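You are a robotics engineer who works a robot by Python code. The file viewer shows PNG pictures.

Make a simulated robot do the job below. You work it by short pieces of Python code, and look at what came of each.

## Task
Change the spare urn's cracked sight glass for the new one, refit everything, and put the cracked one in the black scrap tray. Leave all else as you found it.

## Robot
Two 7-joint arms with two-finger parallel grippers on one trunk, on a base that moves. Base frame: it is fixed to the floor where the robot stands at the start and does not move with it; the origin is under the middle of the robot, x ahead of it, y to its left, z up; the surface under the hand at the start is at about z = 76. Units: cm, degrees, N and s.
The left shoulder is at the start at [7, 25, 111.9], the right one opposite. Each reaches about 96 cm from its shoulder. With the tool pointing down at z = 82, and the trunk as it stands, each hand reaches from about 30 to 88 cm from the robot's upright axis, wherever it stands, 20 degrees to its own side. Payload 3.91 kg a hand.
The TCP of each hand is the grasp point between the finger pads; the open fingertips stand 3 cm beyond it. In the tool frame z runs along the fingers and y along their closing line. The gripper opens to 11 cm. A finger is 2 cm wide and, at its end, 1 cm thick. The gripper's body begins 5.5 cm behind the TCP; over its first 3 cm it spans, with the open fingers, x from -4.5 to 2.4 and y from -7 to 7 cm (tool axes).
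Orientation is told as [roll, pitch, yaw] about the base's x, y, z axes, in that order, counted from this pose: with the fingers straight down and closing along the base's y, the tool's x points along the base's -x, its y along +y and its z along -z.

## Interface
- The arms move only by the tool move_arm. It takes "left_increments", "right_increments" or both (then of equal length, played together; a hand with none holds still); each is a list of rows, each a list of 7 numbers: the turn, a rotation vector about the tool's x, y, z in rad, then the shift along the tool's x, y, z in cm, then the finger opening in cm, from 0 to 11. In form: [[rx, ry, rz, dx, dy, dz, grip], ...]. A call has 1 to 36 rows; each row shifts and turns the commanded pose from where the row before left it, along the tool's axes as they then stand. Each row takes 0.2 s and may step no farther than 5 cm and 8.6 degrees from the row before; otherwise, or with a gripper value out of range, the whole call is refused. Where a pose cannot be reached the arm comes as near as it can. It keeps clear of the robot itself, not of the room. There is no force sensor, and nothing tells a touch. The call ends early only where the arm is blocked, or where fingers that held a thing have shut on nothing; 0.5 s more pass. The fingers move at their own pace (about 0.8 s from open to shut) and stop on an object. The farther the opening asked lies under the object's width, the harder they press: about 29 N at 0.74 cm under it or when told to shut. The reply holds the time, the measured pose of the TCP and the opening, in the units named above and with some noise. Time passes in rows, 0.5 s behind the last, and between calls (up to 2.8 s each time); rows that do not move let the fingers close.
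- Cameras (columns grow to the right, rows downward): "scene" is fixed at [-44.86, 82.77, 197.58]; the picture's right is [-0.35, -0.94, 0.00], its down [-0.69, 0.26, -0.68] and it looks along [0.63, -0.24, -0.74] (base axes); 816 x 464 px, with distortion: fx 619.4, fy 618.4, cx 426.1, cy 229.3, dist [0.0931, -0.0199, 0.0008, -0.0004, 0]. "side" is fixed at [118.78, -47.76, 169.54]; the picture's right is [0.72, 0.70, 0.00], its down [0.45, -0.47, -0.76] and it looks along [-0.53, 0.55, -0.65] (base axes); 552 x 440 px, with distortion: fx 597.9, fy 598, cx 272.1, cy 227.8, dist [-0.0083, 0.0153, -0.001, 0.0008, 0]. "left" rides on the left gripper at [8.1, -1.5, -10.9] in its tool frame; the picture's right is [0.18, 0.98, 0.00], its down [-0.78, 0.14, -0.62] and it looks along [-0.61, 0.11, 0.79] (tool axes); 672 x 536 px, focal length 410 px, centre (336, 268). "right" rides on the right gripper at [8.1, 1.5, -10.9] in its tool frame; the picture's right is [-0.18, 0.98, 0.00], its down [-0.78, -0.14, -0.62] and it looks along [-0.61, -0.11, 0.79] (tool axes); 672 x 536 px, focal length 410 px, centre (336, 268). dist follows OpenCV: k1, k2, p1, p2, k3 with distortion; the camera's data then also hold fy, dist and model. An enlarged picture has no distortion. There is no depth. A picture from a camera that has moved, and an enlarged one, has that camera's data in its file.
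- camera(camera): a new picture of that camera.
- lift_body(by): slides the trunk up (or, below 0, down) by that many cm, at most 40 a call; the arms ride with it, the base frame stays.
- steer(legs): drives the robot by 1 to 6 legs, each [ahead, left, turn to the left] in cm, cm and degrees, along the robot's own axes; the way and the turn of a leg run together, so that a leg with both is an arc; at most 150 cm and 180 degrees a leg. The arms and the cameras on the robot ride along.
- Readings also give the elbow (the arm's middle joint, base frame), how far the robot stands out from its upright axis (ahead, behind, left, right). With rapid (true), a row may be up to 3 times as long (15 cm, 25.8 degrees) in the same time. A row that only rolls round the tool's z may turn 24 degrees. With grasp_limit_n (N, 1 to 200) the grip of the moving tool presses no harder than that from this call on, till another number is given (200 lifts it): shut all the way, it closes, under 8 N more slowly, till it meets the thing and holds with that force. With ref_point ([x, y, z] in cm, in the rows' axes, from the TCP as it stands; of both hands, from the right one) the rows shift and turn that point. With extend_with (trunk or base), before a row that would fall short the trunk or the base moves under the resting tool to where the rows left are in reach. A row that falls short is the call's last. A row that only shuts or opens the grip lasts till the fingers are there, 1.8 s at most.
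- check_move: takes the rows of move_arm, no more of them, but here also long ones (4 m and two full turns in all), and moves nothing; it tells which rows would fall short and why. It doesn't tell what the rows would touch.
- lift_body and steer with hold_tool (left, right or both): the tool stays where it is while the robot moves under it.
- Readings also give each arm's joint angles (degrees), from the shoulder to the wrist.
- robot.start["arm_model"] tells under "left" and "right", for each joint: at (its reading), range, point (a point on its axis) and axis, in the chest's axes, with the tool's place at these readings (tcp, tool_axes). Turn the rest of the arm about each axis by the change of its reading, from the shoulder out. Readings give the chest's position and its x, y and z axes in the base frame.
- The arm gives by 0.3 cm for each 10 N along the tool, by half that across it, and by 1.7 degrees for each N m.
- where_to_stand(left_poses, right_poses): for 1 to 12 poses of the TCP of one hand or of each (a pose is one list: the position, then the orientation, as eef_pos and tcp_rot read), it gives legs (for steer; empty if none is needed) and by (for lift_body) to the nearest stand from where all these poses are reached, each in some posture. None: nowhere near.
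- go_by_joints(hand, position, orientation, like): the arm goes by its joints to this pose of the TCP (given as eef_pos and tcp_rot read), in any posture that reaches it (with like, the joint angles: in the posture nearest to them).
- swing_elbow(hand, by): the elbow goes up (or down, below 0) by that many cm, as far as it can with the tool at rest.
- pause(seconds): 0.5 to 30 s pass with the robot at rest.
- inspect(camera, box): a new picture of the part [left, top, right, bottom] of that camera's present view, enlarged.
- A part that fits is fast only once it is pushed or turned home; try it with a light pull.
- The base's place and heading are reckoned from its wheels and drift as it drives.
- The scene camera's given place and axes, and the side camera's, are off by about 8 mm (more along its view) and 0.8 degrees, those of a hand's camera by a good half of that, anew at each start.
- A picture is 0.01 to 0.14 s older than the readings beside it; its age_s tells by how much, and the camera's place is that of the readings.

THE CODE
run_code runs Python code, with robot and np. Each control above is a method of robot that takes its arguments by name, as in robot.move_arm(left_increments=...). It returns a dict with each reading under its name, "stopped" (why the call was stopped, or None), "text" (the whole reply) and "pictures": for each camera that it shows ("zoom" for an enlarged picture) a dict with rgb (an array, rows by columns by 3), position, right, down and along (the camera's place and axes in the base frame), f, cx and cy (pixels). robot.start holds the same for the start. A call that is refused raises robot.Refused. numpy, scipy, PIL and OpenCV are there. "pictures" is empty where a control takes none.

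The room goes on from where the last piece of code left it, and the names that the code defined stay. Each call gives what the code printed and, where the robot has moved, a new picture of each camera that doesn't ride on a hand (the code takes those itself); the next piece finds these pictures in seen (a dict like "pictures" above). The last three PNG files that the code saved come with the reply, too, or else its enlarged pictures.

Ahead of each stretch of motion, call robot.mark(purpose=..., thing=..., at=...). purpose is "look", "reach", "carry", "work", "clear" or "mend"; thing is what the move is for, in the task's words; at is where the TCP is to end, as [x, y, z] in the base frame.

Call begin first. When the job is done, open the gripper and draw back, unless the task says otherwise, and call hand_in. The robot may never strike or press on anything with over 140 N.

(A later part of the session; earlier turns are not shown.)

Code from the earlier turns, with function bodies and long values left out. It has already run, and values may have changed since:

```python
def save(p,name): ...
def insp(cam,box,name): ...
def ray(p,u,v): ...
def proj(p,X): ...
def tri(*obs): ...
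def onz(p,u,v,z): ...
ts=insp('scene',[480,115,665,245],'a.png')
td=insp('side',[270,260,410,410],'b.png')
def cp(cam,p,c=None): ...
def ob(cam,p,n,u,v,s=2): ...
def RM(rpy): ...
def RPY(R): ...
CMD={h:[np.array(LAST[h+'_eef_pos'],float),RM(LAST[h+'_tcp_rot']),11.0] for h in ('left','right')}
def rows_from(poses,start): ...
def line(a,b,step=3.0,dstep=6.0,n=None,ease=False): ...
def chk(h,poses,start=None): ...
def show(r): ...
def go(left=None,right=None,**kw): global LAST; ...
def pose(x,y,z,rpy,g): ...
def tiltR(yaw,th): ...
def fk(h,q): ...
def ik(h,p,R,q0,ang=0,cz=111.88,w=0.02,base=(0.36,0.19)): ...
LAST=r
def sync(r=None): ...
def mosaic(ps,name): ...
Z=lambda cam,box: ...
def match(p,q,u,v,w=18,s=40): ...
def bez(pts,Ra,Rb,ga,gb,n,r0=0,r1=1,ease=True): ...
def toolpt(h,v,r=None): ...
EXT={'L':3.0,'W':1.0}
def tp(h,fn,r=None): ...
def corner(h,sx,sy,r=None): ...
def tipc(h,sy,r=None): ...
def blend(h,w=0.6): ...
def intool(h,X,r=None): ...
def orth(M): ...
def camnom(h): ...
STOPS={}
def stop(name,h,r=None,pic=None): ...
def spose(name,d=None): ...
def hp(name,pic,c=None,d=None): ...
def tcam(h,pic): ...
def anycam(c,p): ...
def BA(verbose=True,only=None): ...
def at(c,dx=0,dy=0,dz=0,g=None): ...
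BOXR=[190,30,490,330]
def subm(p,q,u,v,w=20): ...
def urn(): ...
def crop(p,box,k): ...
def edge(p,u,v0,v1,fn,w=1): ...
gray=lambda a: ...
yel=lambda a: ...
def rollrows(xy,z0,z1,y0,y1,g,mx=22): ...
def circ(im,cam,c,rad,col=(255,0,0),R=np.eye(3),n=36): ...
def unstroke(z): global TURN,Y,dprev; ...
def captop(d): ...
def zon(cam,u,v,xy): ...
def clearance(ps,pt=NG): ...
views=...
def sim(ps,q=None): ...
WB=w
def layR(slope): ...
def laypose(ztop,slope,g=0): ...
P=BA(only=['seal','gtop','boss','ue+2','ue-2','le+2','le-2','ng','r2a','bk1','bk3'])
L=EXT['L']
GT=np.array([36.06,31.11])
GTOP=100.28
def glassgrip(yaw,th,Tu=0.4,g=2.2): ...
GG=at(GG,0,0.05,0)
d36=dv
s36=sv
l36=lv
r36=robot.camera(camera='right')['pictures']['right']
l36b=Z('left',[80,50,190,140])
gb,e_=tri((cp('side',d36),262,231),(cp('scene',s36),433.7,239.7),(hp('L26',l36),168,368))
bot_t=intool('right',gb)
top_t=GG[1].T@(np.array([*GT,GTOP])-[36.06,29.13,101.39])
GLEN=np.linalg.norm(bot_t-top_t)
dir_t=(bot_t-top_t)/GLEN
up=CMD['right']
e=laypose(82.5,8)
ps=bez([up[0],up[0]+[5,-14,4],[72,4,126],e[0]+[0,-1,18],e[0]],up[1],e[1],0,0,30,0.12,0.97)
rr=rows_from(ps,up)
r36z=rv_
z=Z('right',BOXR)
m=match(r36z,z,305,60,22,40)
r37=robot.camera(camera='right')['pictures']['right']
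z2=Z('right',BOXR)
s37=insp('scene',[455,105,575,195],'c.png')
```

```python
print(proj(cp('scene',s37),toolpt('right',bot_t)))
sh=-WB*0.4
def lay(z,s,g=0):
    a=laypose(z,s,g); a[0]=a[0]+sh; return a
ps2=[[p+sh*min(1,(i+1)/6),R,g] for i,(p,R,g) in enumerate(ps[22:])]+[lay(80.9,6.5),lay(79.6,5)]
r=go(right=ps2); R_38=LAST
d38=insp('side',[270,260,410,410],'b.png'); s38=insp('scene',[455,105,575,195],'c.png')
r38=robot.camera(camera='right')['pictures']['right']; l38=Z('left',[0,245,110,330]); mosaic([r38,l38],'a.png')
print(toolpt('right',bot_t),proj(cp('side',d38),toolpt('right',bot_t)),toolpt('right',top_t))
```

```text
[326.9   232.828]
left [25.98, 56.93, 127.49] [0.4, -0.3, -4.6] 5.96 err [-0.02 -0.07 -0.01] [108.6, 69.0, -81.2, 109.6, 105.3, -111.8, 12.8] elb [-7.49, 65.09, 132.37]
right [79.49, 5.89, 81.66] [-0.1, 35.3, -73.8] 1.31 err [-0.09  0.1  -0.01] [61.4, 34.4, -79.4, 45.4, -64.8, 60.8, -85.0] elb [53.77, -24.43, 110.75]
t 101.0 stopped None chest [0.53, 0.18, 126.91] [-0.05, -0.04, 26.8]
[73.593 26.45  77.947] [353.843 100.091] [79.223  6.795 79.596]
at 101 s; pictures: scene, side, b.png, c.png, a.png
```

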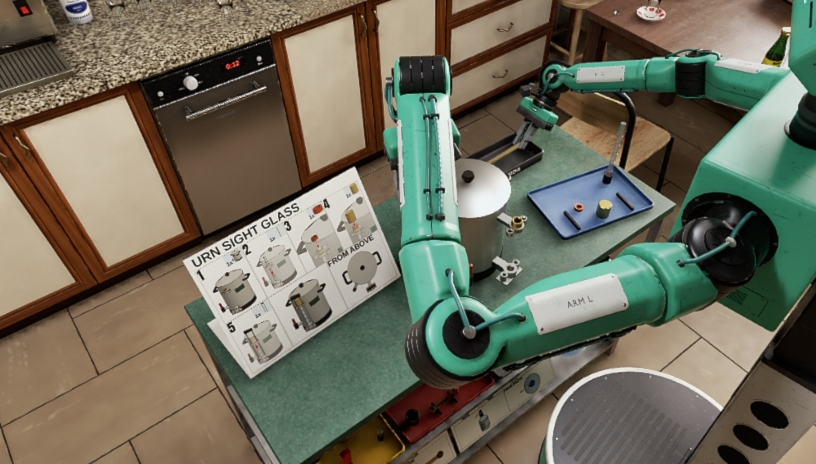

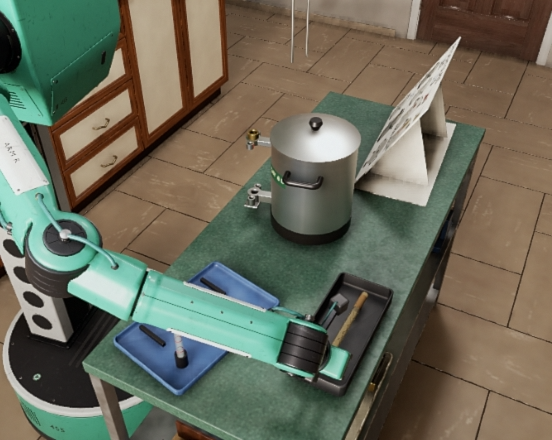

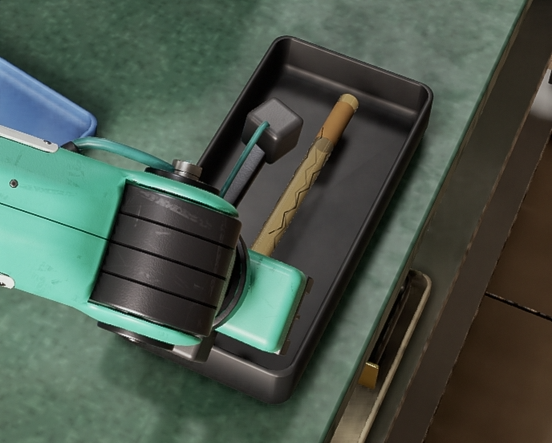

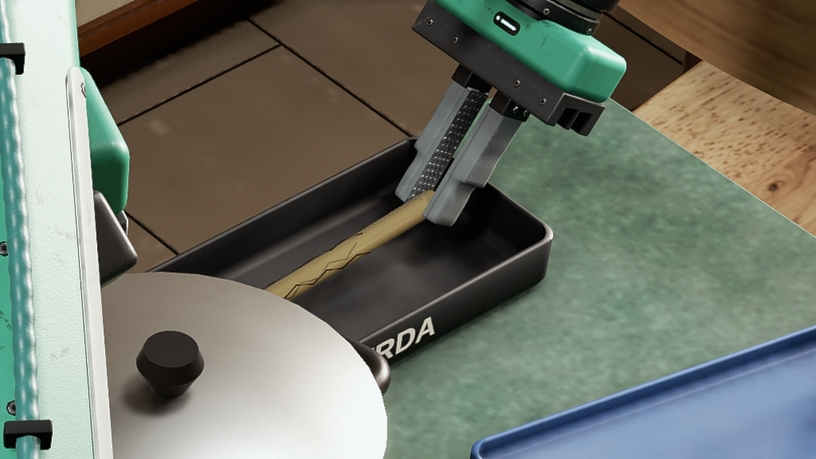

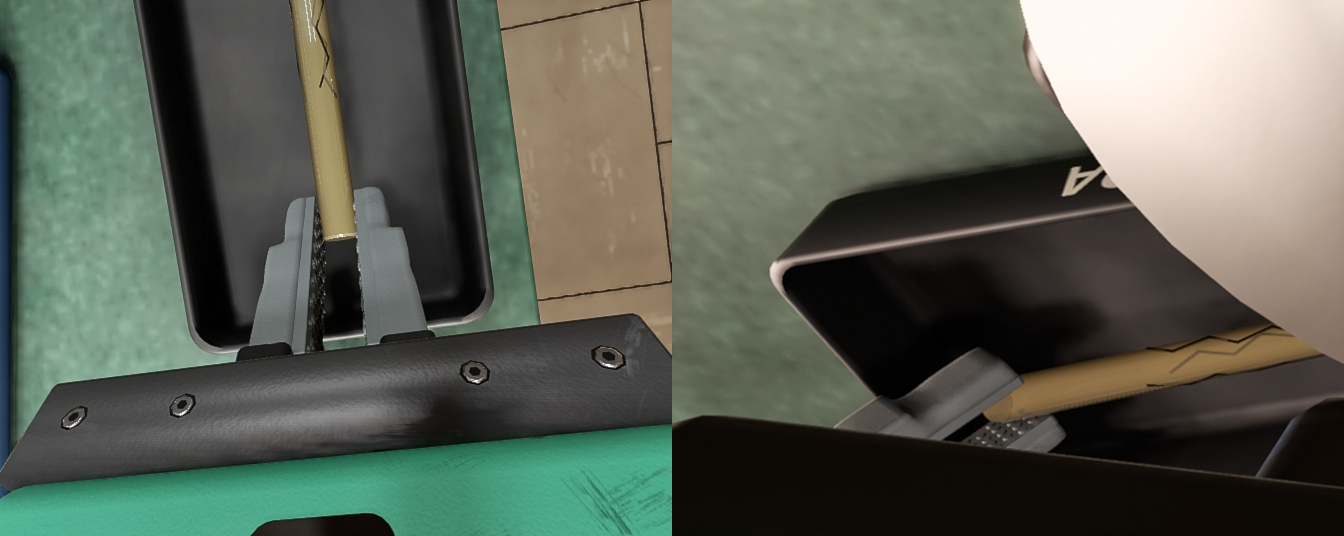

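```python
ps3=[lay(78.6,3.8),lay(77.8,2.4),lay(77.38,1.6)]
sim(ps3[-1:])
r=go(right=ps3)
d39=insp('side',[320,265,400,345],'b.png'); s39=insp('scene',[455,105,575,195],'c.png'); r39=insp('right',BOXR,'a.png')
print(toolpt('right',bot_t),toolpt('right',top_t),toolpt('right',[-.96,0,L]))
```

```text
[79.6  5.7 79.4] [ 59.  31. -77.  37. -62.  62. -92.] 0.0 elb [ 53. -22. 109.] d 10.2
left [25.97, 56.91, 127.51] [0.4, -0.2, -4.7] 5.96 err [-0.03 -0.09  0.01] [108.6, 69.0, -81.2, 109.6, 105.3, -111.8, 12.8] elb [-7.49, 65.09, 132.37]
right [79.48, 5.72, 79.37] [-0.1, 38.8, -73.7] 1.31 err [-0.13  0.05 -0.02] [58.7, 31.6, -76.3, 38.8, -61.4, 61.9, -92.1] elb [53.02, -23.19, 109.13]
t 102.0 stopped None chest [0.51, 0.17, 126.92] [-0.05, -0.04, 26.8]
[73.495 26.449 76.969] [79.176  6.744 77.367] [79.133  6.887 76.324]
at 102 s; pictures: scene, side, b.png, c.png, a.png
```

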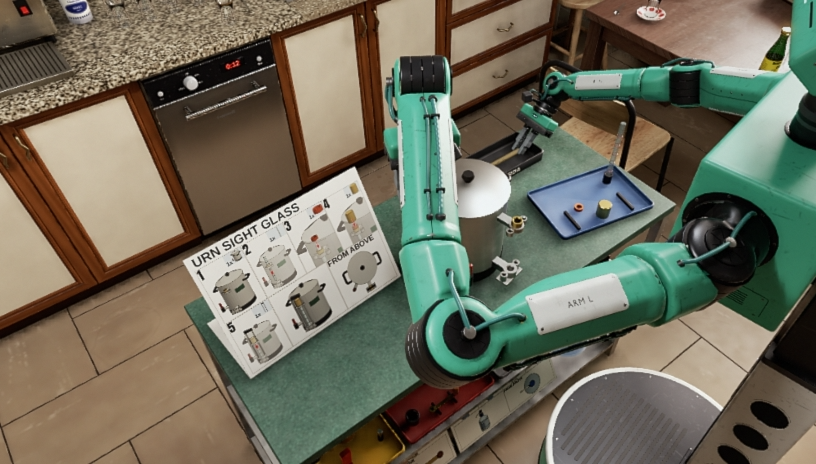

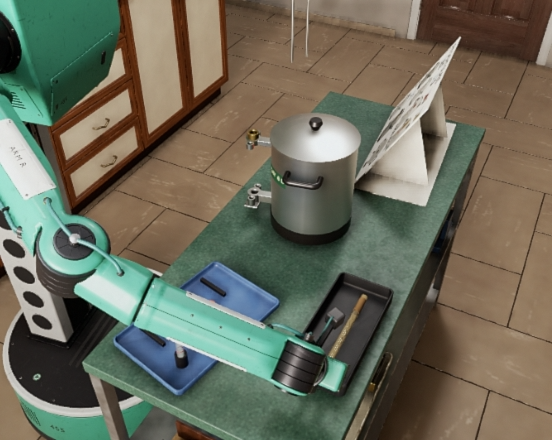

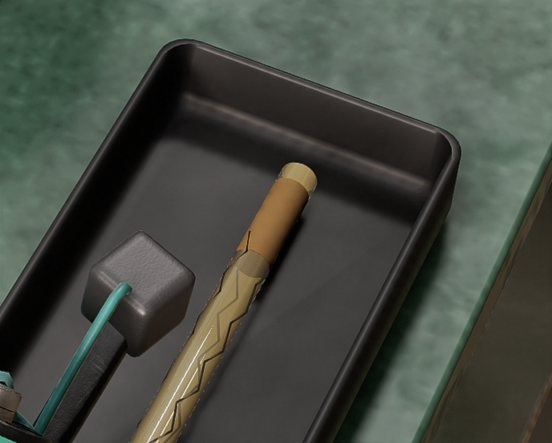

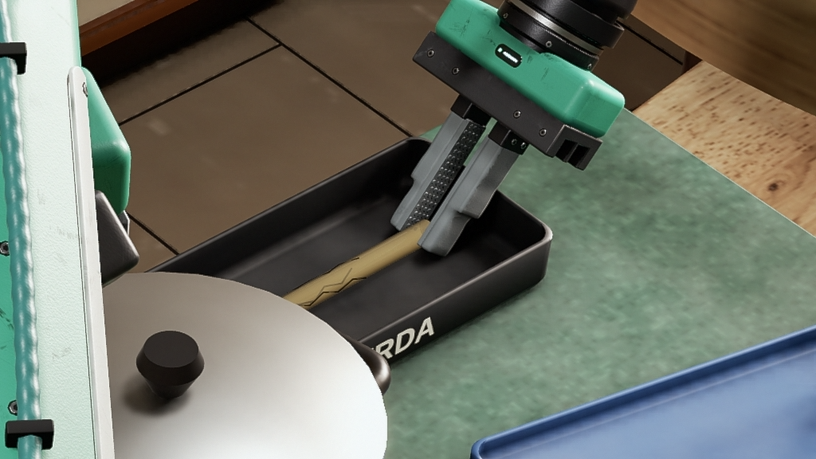

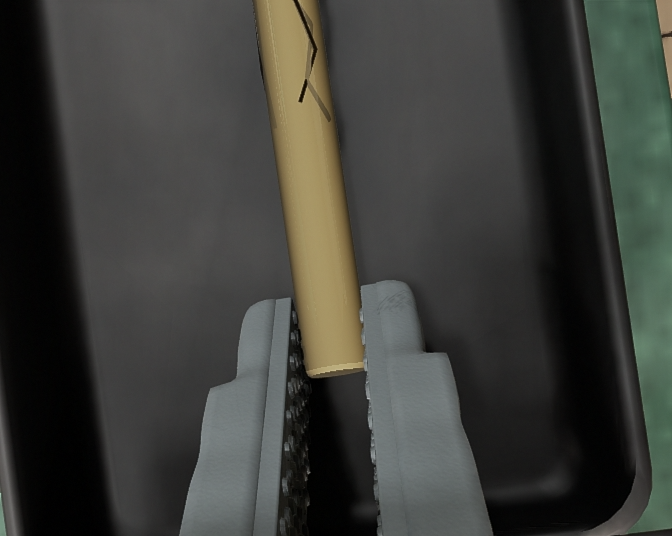

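```python
c=CMD['right']; robot.mark(purpose='clear',thing='cracked sight glass',at=list(c[0]+[0,0,6]))
r=go(right=[at(c,g=1.7),at(c,g=2.3)])
NG=P['ng'].copy(); c=CMD['right']
ps=[at(c,dz=1),at(c,dz=3.2)]
ps+=bez([ps[-1][0],ps[-1][0]+[0,0,18],[NG[0]+3,NG[1]+2,110],[NG[0],NG[1],101.5]],c[1],RM([0,0,0]),2.3,2.8,14,0.0,0.95)
sim(ps[1::2]); r=chk('right',ps)
if 'every row' in r['text']:
    robot.mark(purpose='reach',thing='new sight glass',at=[NG[0],NG[1],98.3])
    r=go(right=ps); R_40=LAST
    r40=insp('right',BOXR,'a.png')
    d40=Z('side',[135,270,225,375]); s40=Z('scene',[575,105,665,190]); mosaic([crop(d40,(150,0,400,443),2),crop(s40,(250,0,550,459),2)],'b.png')
    insp('side',[270,260,410,410],'c.png')
```

```text
left [25.97, 56.93, 127.49] [0.4, -0.3, -4.6] 5.96 err [-0.03 -0.07 -0.01] [108.6, 68.9, -81.2, 109.6, 105.3, -111.8, 12.8] elb [-7.49, 65.09, 132.37]
right [79.53, 5.6, 79.32] [-0.1, 38.8, -73.7] 2.26 err [-0.08 -0.07 -0.07] [58.7, 31.6, -76.3, 38.6, -61.3, 62.1, -92.2] elb [53.02, -23.19, 109.13]
t 102.9 stopped None chest [0.51, 0.19, 126.91] [-0.05, -0.04, 26.8]
[79.6  5.7 82.6] [ 61.  34. -77.  44. -63.  62. -88.] 0.0 elb [ 54. -24. 111.] d 12.6
[79.3  5.4 86.5] [ 65.  37. -79.  50. -66.  66. -88.] 0.0 elb [ 55. -26. 113.] d 15.4
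[77.9  4.3 91.9] [ 70.  41. -82.  60. -71.  70. -89.] 0.0 elb [ 55. -28. 116.] d 19.4
[74.9  1.9 97.4] [ 75.  48. -84.  73. -76.  76. -91.] 0.0 elb [ 55. -32. 120.] d 20.2
[ 70.5  -1.5 101.9] [ 79.  55. -85.  88. -81.  81. -94.] 0.0 elb [ 54. -36. 123.] d 15.5
[ 65.6  -5.4 104.4] [ 82.  62. -85. 102. -86.  86. -99.] 0.0 elb [ 51. -41. 124.] d 11.4
[ 61.1  -8.8 104.2] [  82.   68.  -87.  114.  -92.   87. -103.] 0.0 elb [ 49. -44. 125.] d 8.0
[ 58.9 -10.5 101.5] [  80.   70.  -89.  119.  -97.   85. -105.] 0.0 elb [ 48. -46. 124.] d 4.8
every row is in reach
left [25.99, 57.03, 127.54] [0.4, -0.3, -4.6] 5.96 err [-0.01  0.03  0.04] [108.8, 68.6, -81.1, 109.1, 105.5, -112.2, 12.7] elb [-7.6, 64.9, 132.04]
right [58.82, -10.66, 101.32] [0.4, 0.1, -0.2] 2.87 err [-0.07 -0.21 -0.18] [83.6, 71.3, -92.3, 119.7, -95.9, 83.2, -104.3] elb [46.91, -46.16, 124.64]
t 106.7 stopped None chest [0.15, 0.19, 126.48] [-0.05, -0.04, 26.8]
at 107 s; pictures: scene, side, a.png, b.png, c.png
```

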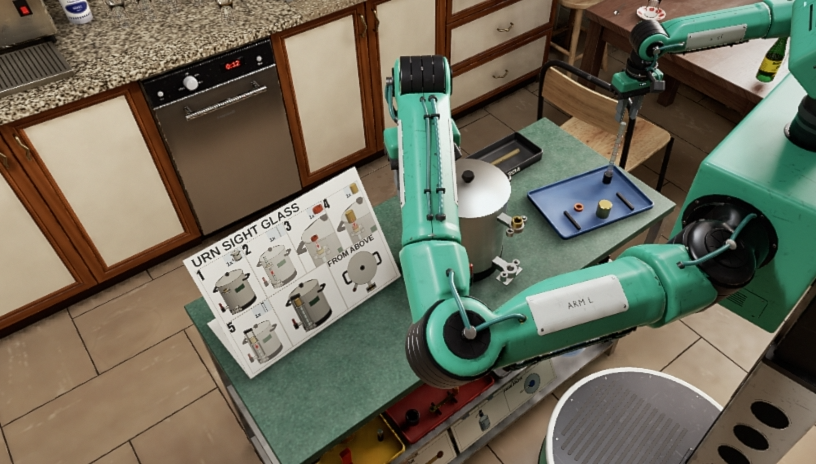

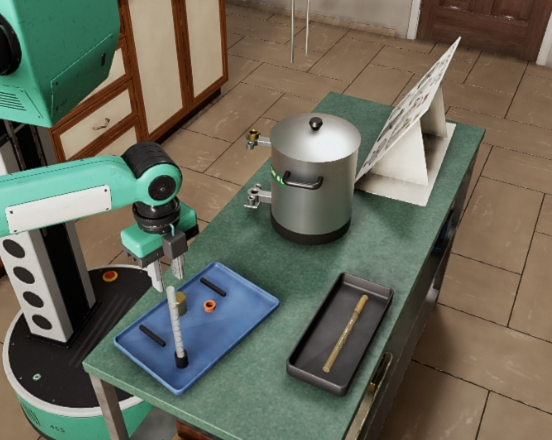

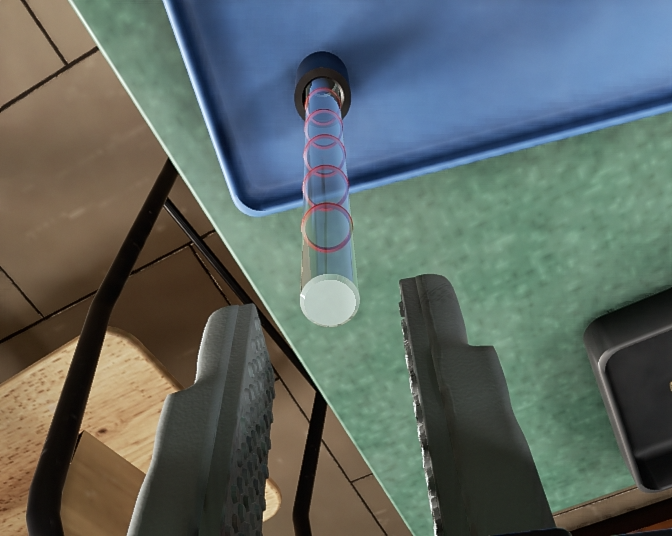

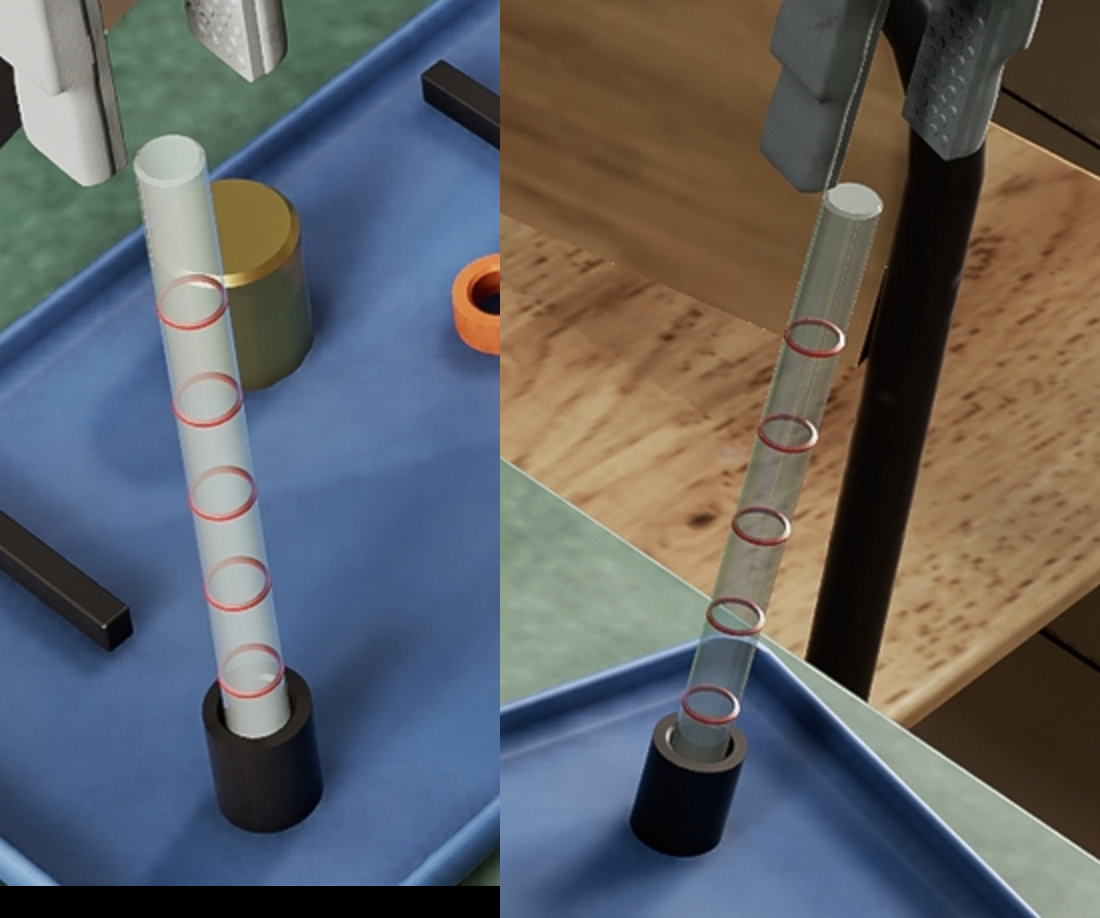

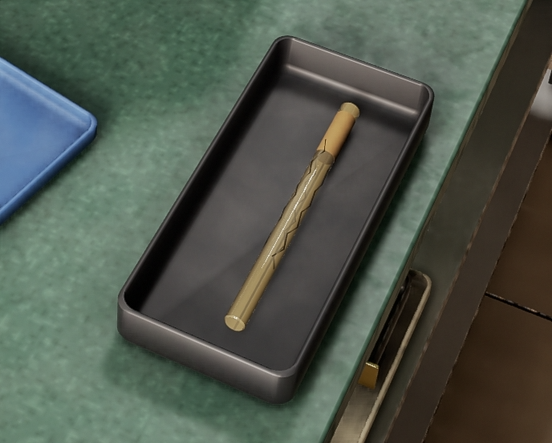

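```python
stop('R40','right',R_40,r40); STOPS['R40']['g']=2.82
ob('R40',r40,'ng',329.5,302,1.2);ob('side',d40,'ng',150+170/2-.25,157/2-.25,1);ob('scene',s40,'ng',250+355/2-.25,201/2-.25,1)
ob('R40',r40,'m1',327,227.5,1);ob('side',d40,'m1',150+192/2-.25,302/2-.25,1);ob('scene',s40,'m1',250+314/2-.25,338/2-.25,1)
ob('R40',r40,'m5',322.5,107,1.2);ob('side',d40,'m5',150+251.5/2-.25,671/2-.25,1);ob('scene',s40,'m5',250+211/2-.25,706/2-.25,1)
ob('side',d40,('R40',-1,1),150+251/2,81/2,1.2);ob('scene',s40,('R40',1,-1),250+447/2,160/2,1.2);ob('scene',s40,('R40',-1,-1),250+402/2,116/2,1.2)
ob('R40',r40,('R40',1,-1),256,303.5,1.5);ob('R40',r40,('R40',1,1),399,279,1.5)
P=BA(only=['ng','m1','m5','hold','boss','gtop'])
p,R=spose('R40'); print([R.T@(P[k]-p) for k in ('ng','m1','m5')])
```

```text
scene [ 0.116  0.261  0.656  0.018 -0.066  0.085] [0.204 0.239 0.352 0.106 0.096 0.082]
side [-0.198  0.374  0.249 -0.38   0.067 -0.038] [0.21  0.263 0.245 0.123 0.099 0.093]
left [ 0.593 -0.179  0.943 -0.157 -0.452  0.329] [0.023 0.043 0.06  0.073 0.074 0.08 ]
right [-0.25  -0.278  0.748 -0.283  0.465  0.148] [0.033 0.047 0.074 0.105 0.128 0.143]
{'L': 3.128, 'W': 0.961} [0.06  0.009]
L26 [ 25.926  57.025 127.567] [ 0.386 -0.209 -4.642] [-0.031 -0.033  0.01  -0.03   0.021 -0.074]
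R32 [ 36.189  27.693 103.716] [ -0.444 -49.704  90.575] [ 0.095  0.028 -0.012 -0.003 -0.009 -0.008]
R40 [ 58.806 -10.546 101.359] [ 0.447  0.082 -0.231] [-0.012  0.064  0.009  0.035  0.008 -0.001]
boss [36.07 31.11 98.37] [0.04 0.04 0.07]
gtop [ 36.07  31.1  100.27] [0.03 0.03 0.06]
hold [ 58.9  -10.59  79.03] [0.09 0.09 0.17]
m1 [ 58.96 -10.62  92.4 ] [0.05 0.04 0.09]
m5 [ 58.94 -10.62  80.39] [0.06 0.05 0.11]
ng [ 58.96 -10.61  96.61] [0.04 0.04 0.08]
big 66 scene ('L2', 0, -1) 282 98 [-1.836 -8.628]
big 117 side ('R26', 1, 1) 217.3 216 [1.962 0.207]
big 123 L26 ('R26', 1, -1) 150 440 [-3.812 -0.243]
big 166 R40 ('R40', 1, 1) 399 279 [-3.484  1.095]
[array([-0.158, -0.101,  4.751]), array([-0.165, -0.142,  8.954]), array([-0.16 , -0.237, 20.966])]
at 107 s; pictures: none, as the robot has not moved
```

```python
L=EXT['L']; NG=P['ng'].copy()
CMD['right'][0]=spose('R40')[0].copy(); CMD['right'][1]=spose('R40')[1].copy()
NGG=pose(NG[0],NG[1],NG[2]+L-1.55,[0,0,0],2.2)
r=go(right=line(CMD['right'],NGG,n=4,ease=True))
r41=Z('right',BOXR); im=r41['rgb'].astype('uint8').copy(); tc=tcam('right',r41); circ(im,tc,[0,0,L-1.55],.66,(0,255,0),n=16); circ(im,tc,[0,0,L-1.55+16.22],.72,(0,255,0),n=12)
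d41=Z('side',[135,255,215,325]); mosaic([crop(dict(rgb=im),(220,60,450,440),2),d41],'a.png')
```

```text
left [25.99, 57.04, 127.54] [0.4, -0.3, -4.6] 5.96 err [-0.01  0.04  0.04] [108.8, 68.6, -81.1, 109.1, 105.5, -112.2, 12.8] elb [-7.6, 64.9, 132.04]
right [58.9, -10.62, 98.17] [0.2, -0.2, 0.2] 2.17 err [-0.06 -0.01 -0.02] [80.4, 70.3, -93.6, 118.4, -99.3, 80.1, -104.5] elb [47.56, -45.65, 123.85]
t 107.9 stopped None chest [0.16, 0.2, 126.48] [-0.05, -0.04, 26.8]
at 108 s; pictures: scene, side, a.png
```

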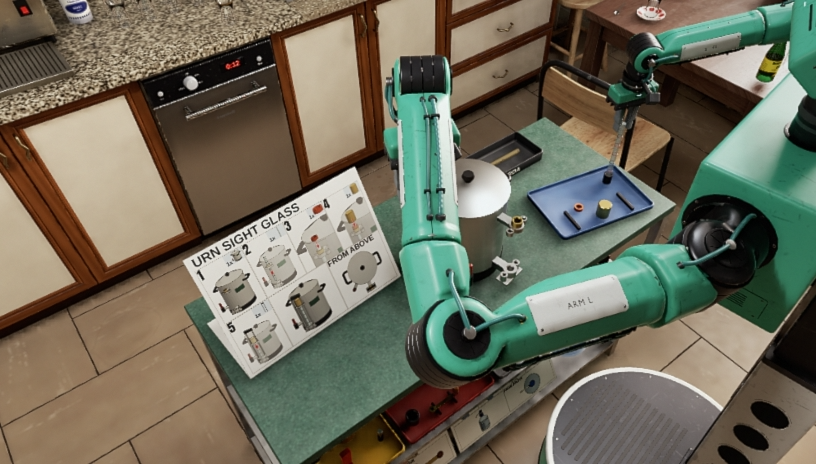

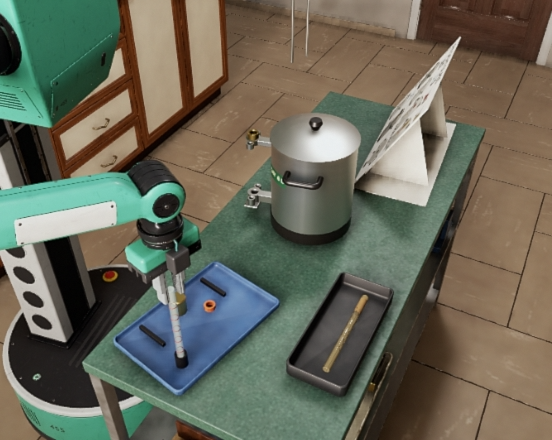

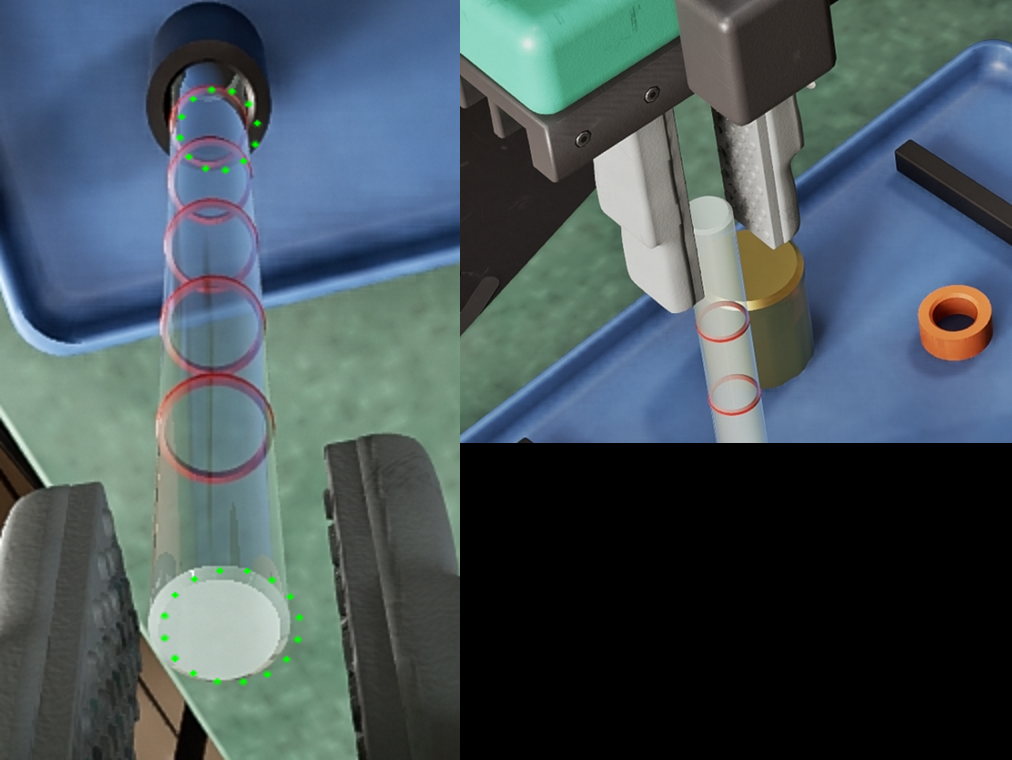

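```python
NGG=at(NGG,0,-0.09,0)
r=go(right=[at(NGG,g=1.8),at(NGG,g=0)],grasp_limit_n=14); r42=Z('right',BOXR)
robot.mark(purpose='carry',thing='new sight glass',at=[*GT,101.9])
r=go(right=[at(NGG,dz=z,g=0) for z in (.4,1.2,2.3,3.6,5.2)]); R_43=LAST
r43=Z('right',BOXR); im=r43['rgb'].astype('uint8').copy(); circ(im,tc,[0,0,L-1.55],.66,(0,255,0),n=16); circ(im,tc,[0,0,L-1.55+16.22],.72,(0,255,0),n=12)
d43=Z('side',[135,270,225,375]); s43=Z('scene',[575,105,665,190]); mosaic([crop(dict(rgb=im),(220,60,450,440),2),crop(d43,(150,0,400,443),2),crop(s43,(250,0,550,459),2)],'a.png')
```

```text
left [25.98, 57.03, 127.55] [0.4, -0.3, -4.6] 5.96 err [-0.02  0.03  0.05] [108.8, 68.6, -81.0, 109.1, 105.5, -112.2, 12.8] elb [-7.6, 64.9, 132.04]
right [58.91, -10.65, 98.17] [0.1, -0.1, 0.2] 1.29 err [-0.05  0.05 -0.02] [80.4, 70.5, -93.6, 118.4, -99.2, 80.2, -104.8] elb [47.39, -45.66, 123.69]
t 108.9 stopped None chest [0.16, 0.19, 126.48] [-0.05, -0.04, 26.8]
left [25.98, 57.02, 127.55] [0.4, -0.3, -4.6] 5.96 err [-0.02  0.02  0.05] [108.8, 68.6, -81.1, 109.1, 105.5, -112.2, 12.7] elb [-7.6, 64.9, 132.04]
right [58.89, -10.76, 103.4] [0.2, -0.1, 0.2] 1.29 err [-0.07 -0.06  0.01] [84.3, 71.5, -89.9, 119.8, -94.4, 86.2, -105.1] elb [47.26, -46.05, 125.44]
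t 110.5 stopped None chest [0.16, 0.18, 126.48] [-0.05, -0.04, 26.8]
at 110 s; pictures: scene, side, a.png
```

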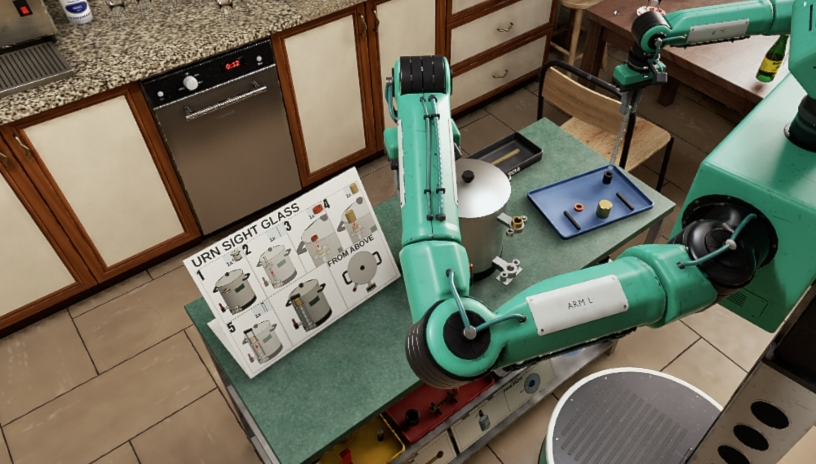

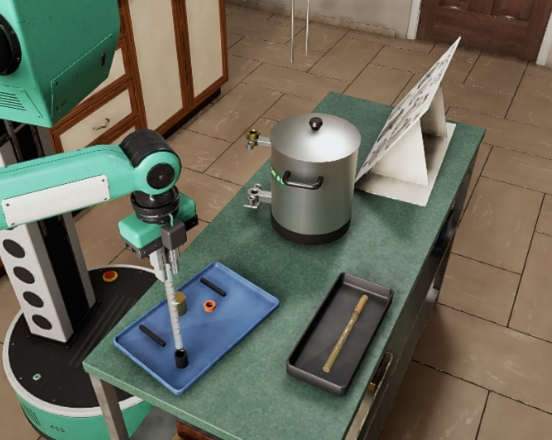

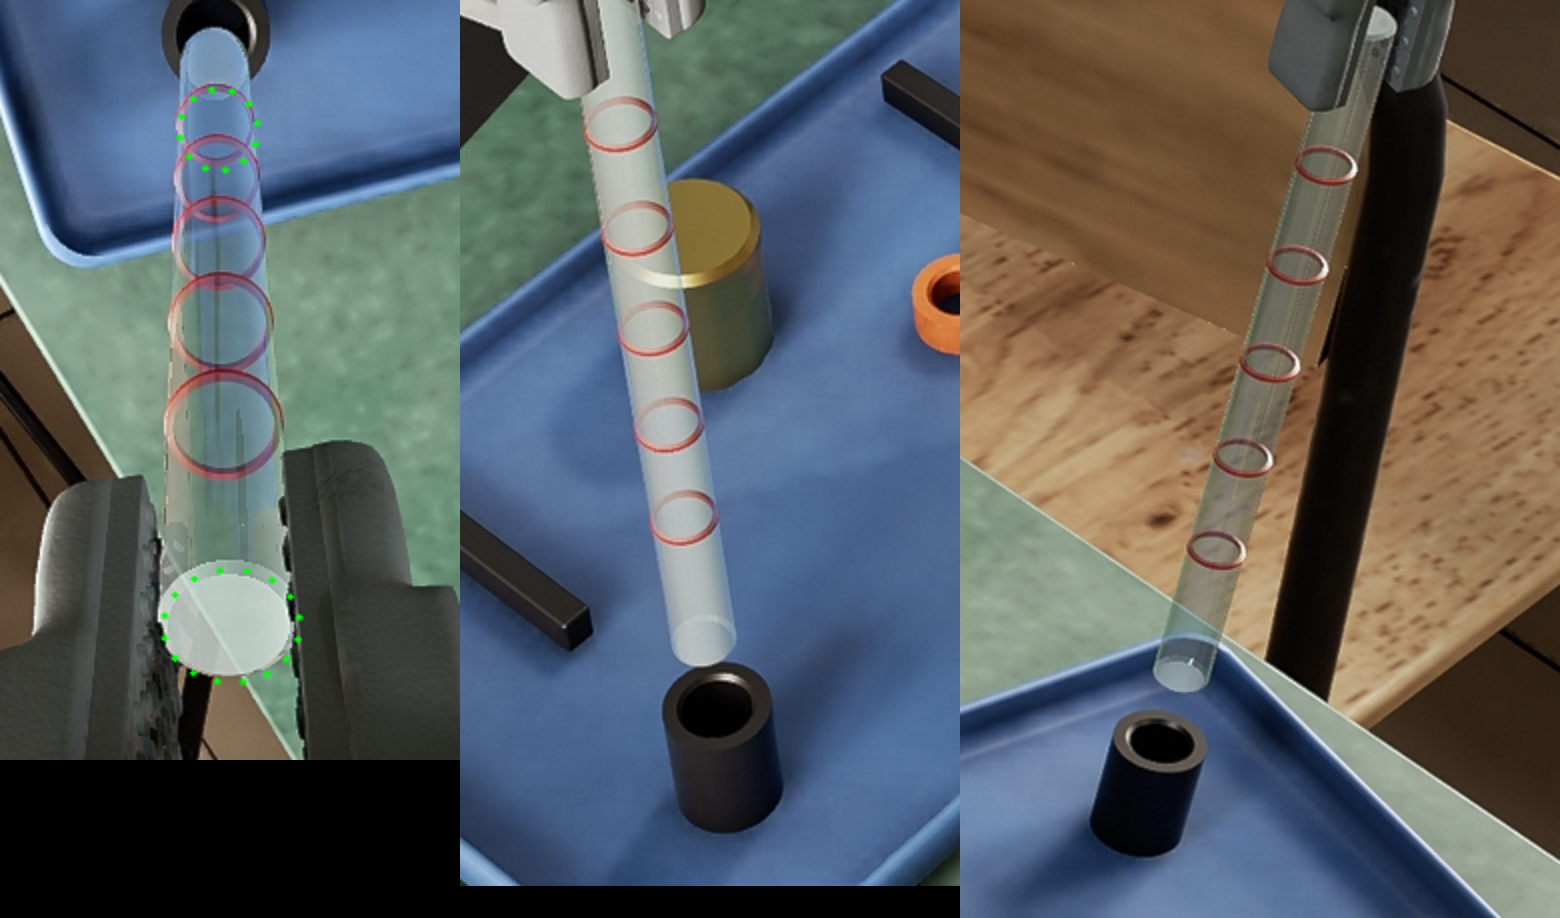

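```python
c=CMD['right']; AX=np.array([36.06,31.13]); YI=45
e=np.array([*AX,121.55])-RM([0,0,YI])@np.array([.1,-.05,0])
ps=bez([c[0],[58,-9,121],[39,16,128],[e[0],e[1],128],e],c[1],RM([0,0,YI]),0,0,17,0.1,0.85)
print([tuple((p+R[:,2]*22.1).round().astype(int).tolist()) for p,R,g in ps])
r=chk('right',ps+[at(ps[-1],dz=-10),at(ps[-1],dz=-20)])
if 'every row' in r['text']:
    r=go(right=ps); R_44=LAST
    views(); d44,s44,l44,r44=dv,sv,lv,rv_
    r44b=insp('right',[280,35,390,125],'c.png')
```

```text
[(59, -10, 83), (58, -10, 86), (57, -8, 88), (56, -7, 91), (55, -4, 93), (53, -1, 96), (51, 2, 98), (49, 5, 99), (47, 8, 101), (45, 12, 102), (43, 16, 103), (41, 19, 103), (39, 23, 104), (38, 26, 103), (37, 29, 103), (36, 31, 101), (36, 31, 99)]
every row is in reach
left [25.81, 57.01, 127.56] [0.3, -0.1, -4.6] 5.96 err [-0.19  0.01  0.06] [108.6, 68.5, -80.6, 109.2, 105.6, -112.5, 13.0] elb [-7.34, 65.02, 132.09]
right [36.01, 31.13, 121.49] [0.0, -0.1, 45.0] 1.29 err [-0.09 -0.11 -0.06] [102.9, 3.2, -82.2, 95.1, -76.6, 97.0, -104.7] elb [52.16, -2.1, 135.69]
t 114.8 stopped None chest [0.25, 0.49, 126.34] [-0.05, -0.04, 26.8]
knob (-1.3, -0.2, 0.97) lower (-1.1, -0.1, 0.98) handle (-1.4, -0.2, 0.98)
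at 115 s; pictures: scene, side, a.png, b.png, c.png
```

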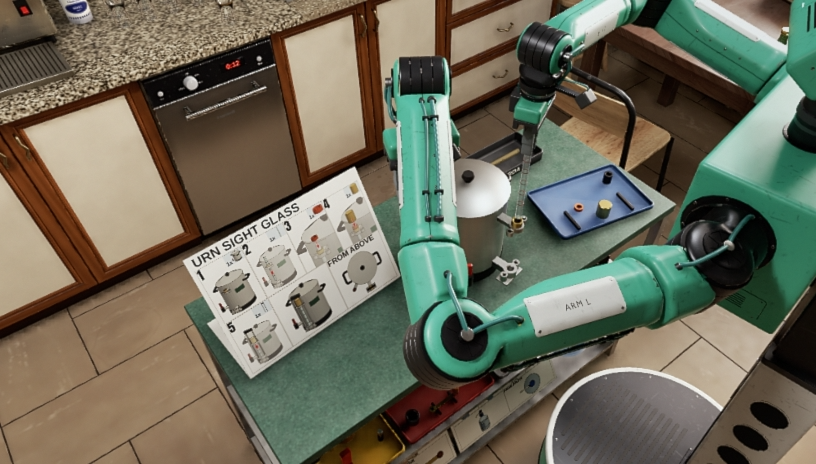

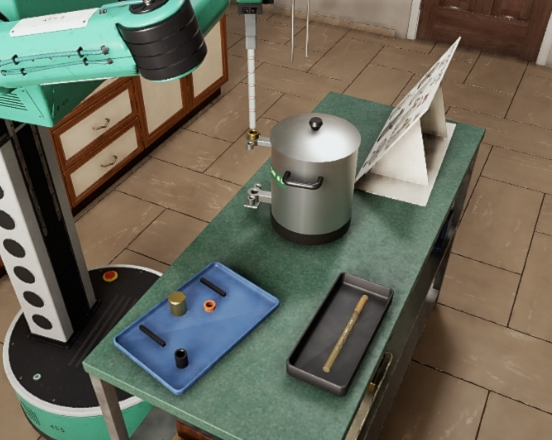

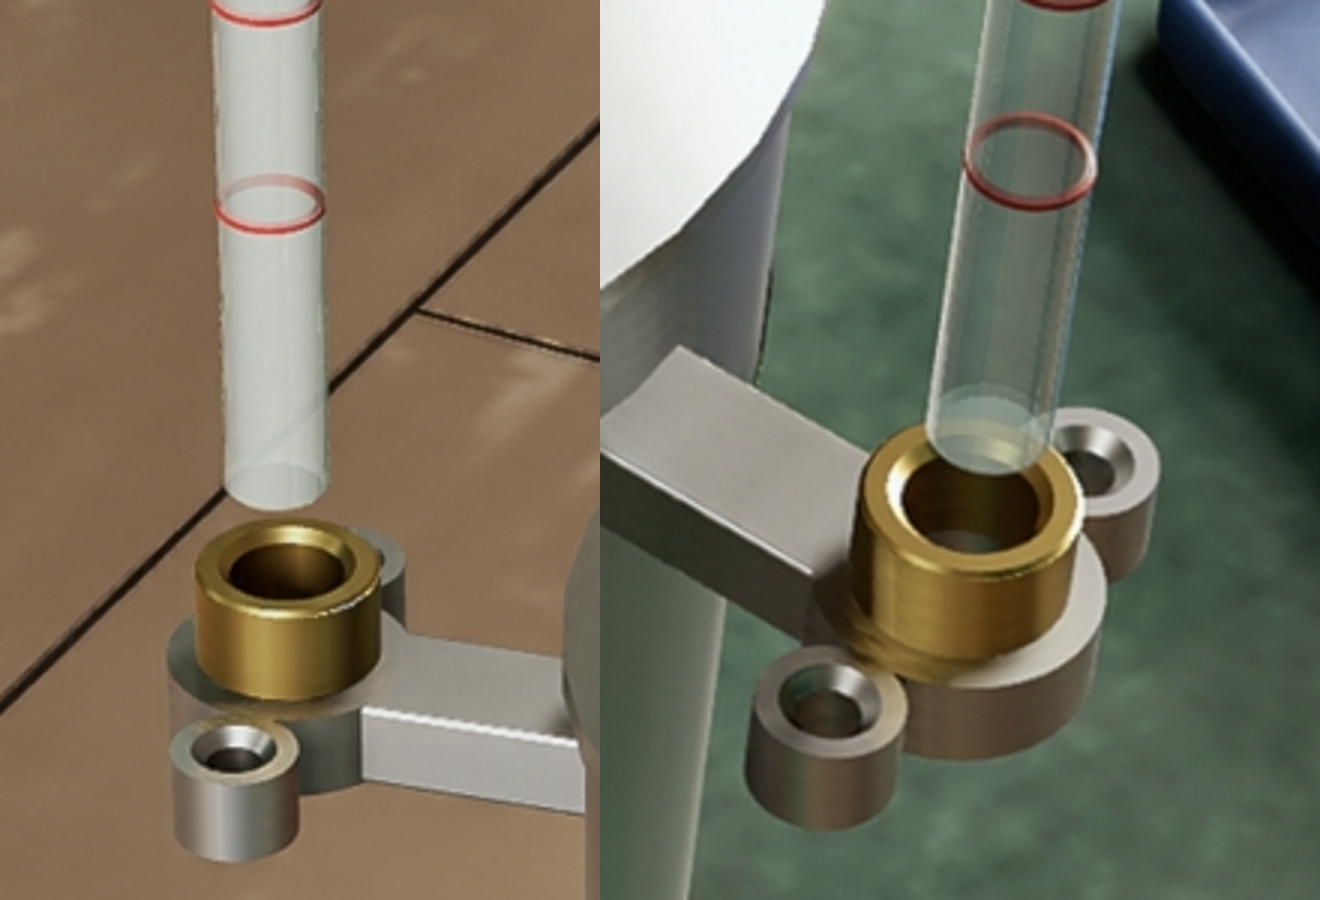

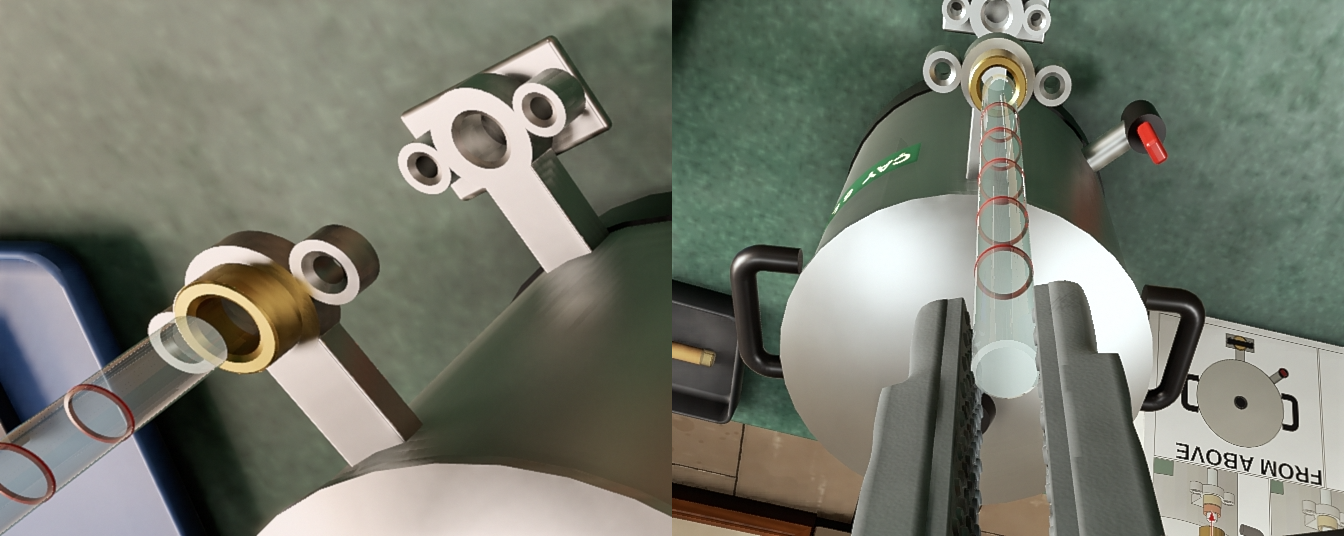

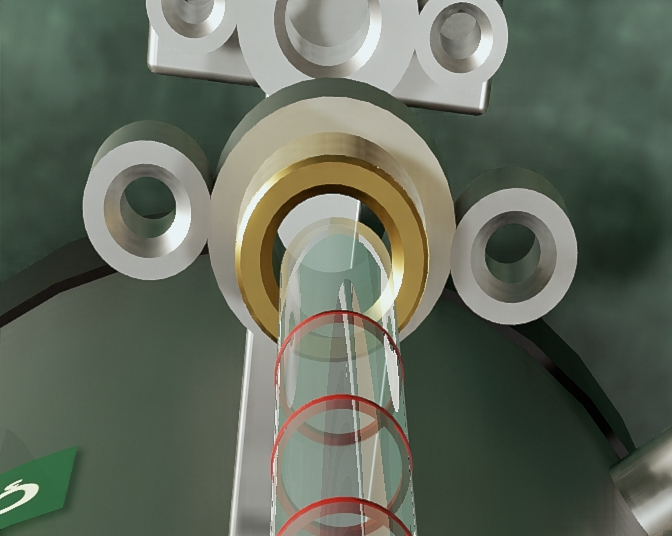

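```python
D3=lambda u,v:(170+u/3-.33,100+v/3-.33); S3=lambda u,v:(300+(u-600)/3-.33,130+v/3-.33)
stop('R44','right',R_44,r44)
cd=cp('side',d44); cs=cp('scene',s44); cl=hp('L26',l44); cr=hp('R44',r44b)
B=tri((cd,*D3(287,562)),(cs,*S3(971,492)),(cl,225,328),(cr,333,258))
T=tri((cd,*D3(277,487)),(cs,*S3(990,430)),(cl,195,345),(cr,335,272))
M=tri((cd,*D3(270.5,205)),(cs,*S3(1030,162)),(cl,99,412),(cr,339.5,377))
print(B,T,M,T[0]-B[0]); print('top',toolpt('right',[.1,-.04,1.58]))
print('socket',onz(cl,481,139,81.7),onz(cr,327,22,81.7))
```

```text
(array([36.03, 31.12, 98.46]), [0.03, 0.03, 0.01, 0.06]) (array([35.94, 31.06, 99.61]), [0.03, 0.06, 0.07, 0.05]) (array([ 35.9 ,  31.11, 103.79]), [0.03, 0.03, 0.03, 0.04]) [-0.09 -0.06  1.15]
top [ 35.97   31.033 119.91 ]
socket [36.07 31.01 81.7 ] [36.05 31.08 81.7 ]
at 115 s; pictures: none, as the robot has not moved
```

```python
INS=at(CMD['right'],0.10,0.07,0)
robot.mark(purpose='work',thing='new sight glass',at=[*AX,101.85])
r=go(right=[at(INS,dz=-z) for z in (.3,.7,1.1,1.5,2.0,2.6)])
z=Z('right',BOXR); m1=subm(r44,z,332,298,10); m2=subm(r44,z,333,385,16); print(m1,m2)
ez=LAST['right_eef_pos'][2]-CMD['right'][0][2]
views()
```

```text
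left [25.82, 57.01, 127.56] [0.4, -0.2, -4.6] 5.96 err [-0.18  0.01  0.06] [108.6, 68.5, -80.6, 109.2, 105.6, -112.5, 13.0] elb [-7.34, 65.02, 132.09]
right [36.05, 31.28, 118.93] [-0.1, 0.0, 45.0] 1.29 err [-0.15 -0.03 -0.02] [101.0, 3.2, -83.9, 96.1, -78.7, 95.4, -104.4] elb [52.79, -1.97, 134.42]
t 116.4 stopped None chest [0.25, 0.48, 126.34] [-0.05, -0.04, 26.8]
(0.0, 0.0, 0.99) (0.6, -0.5, 0.89)
knob (-1.3, -0.2, 0.97) lower (-1.1, -0.1, 0.98) handle (-1.4, -0.2, 0.98)
at 116 s; pictures: scene, side, a.png, b.png
```

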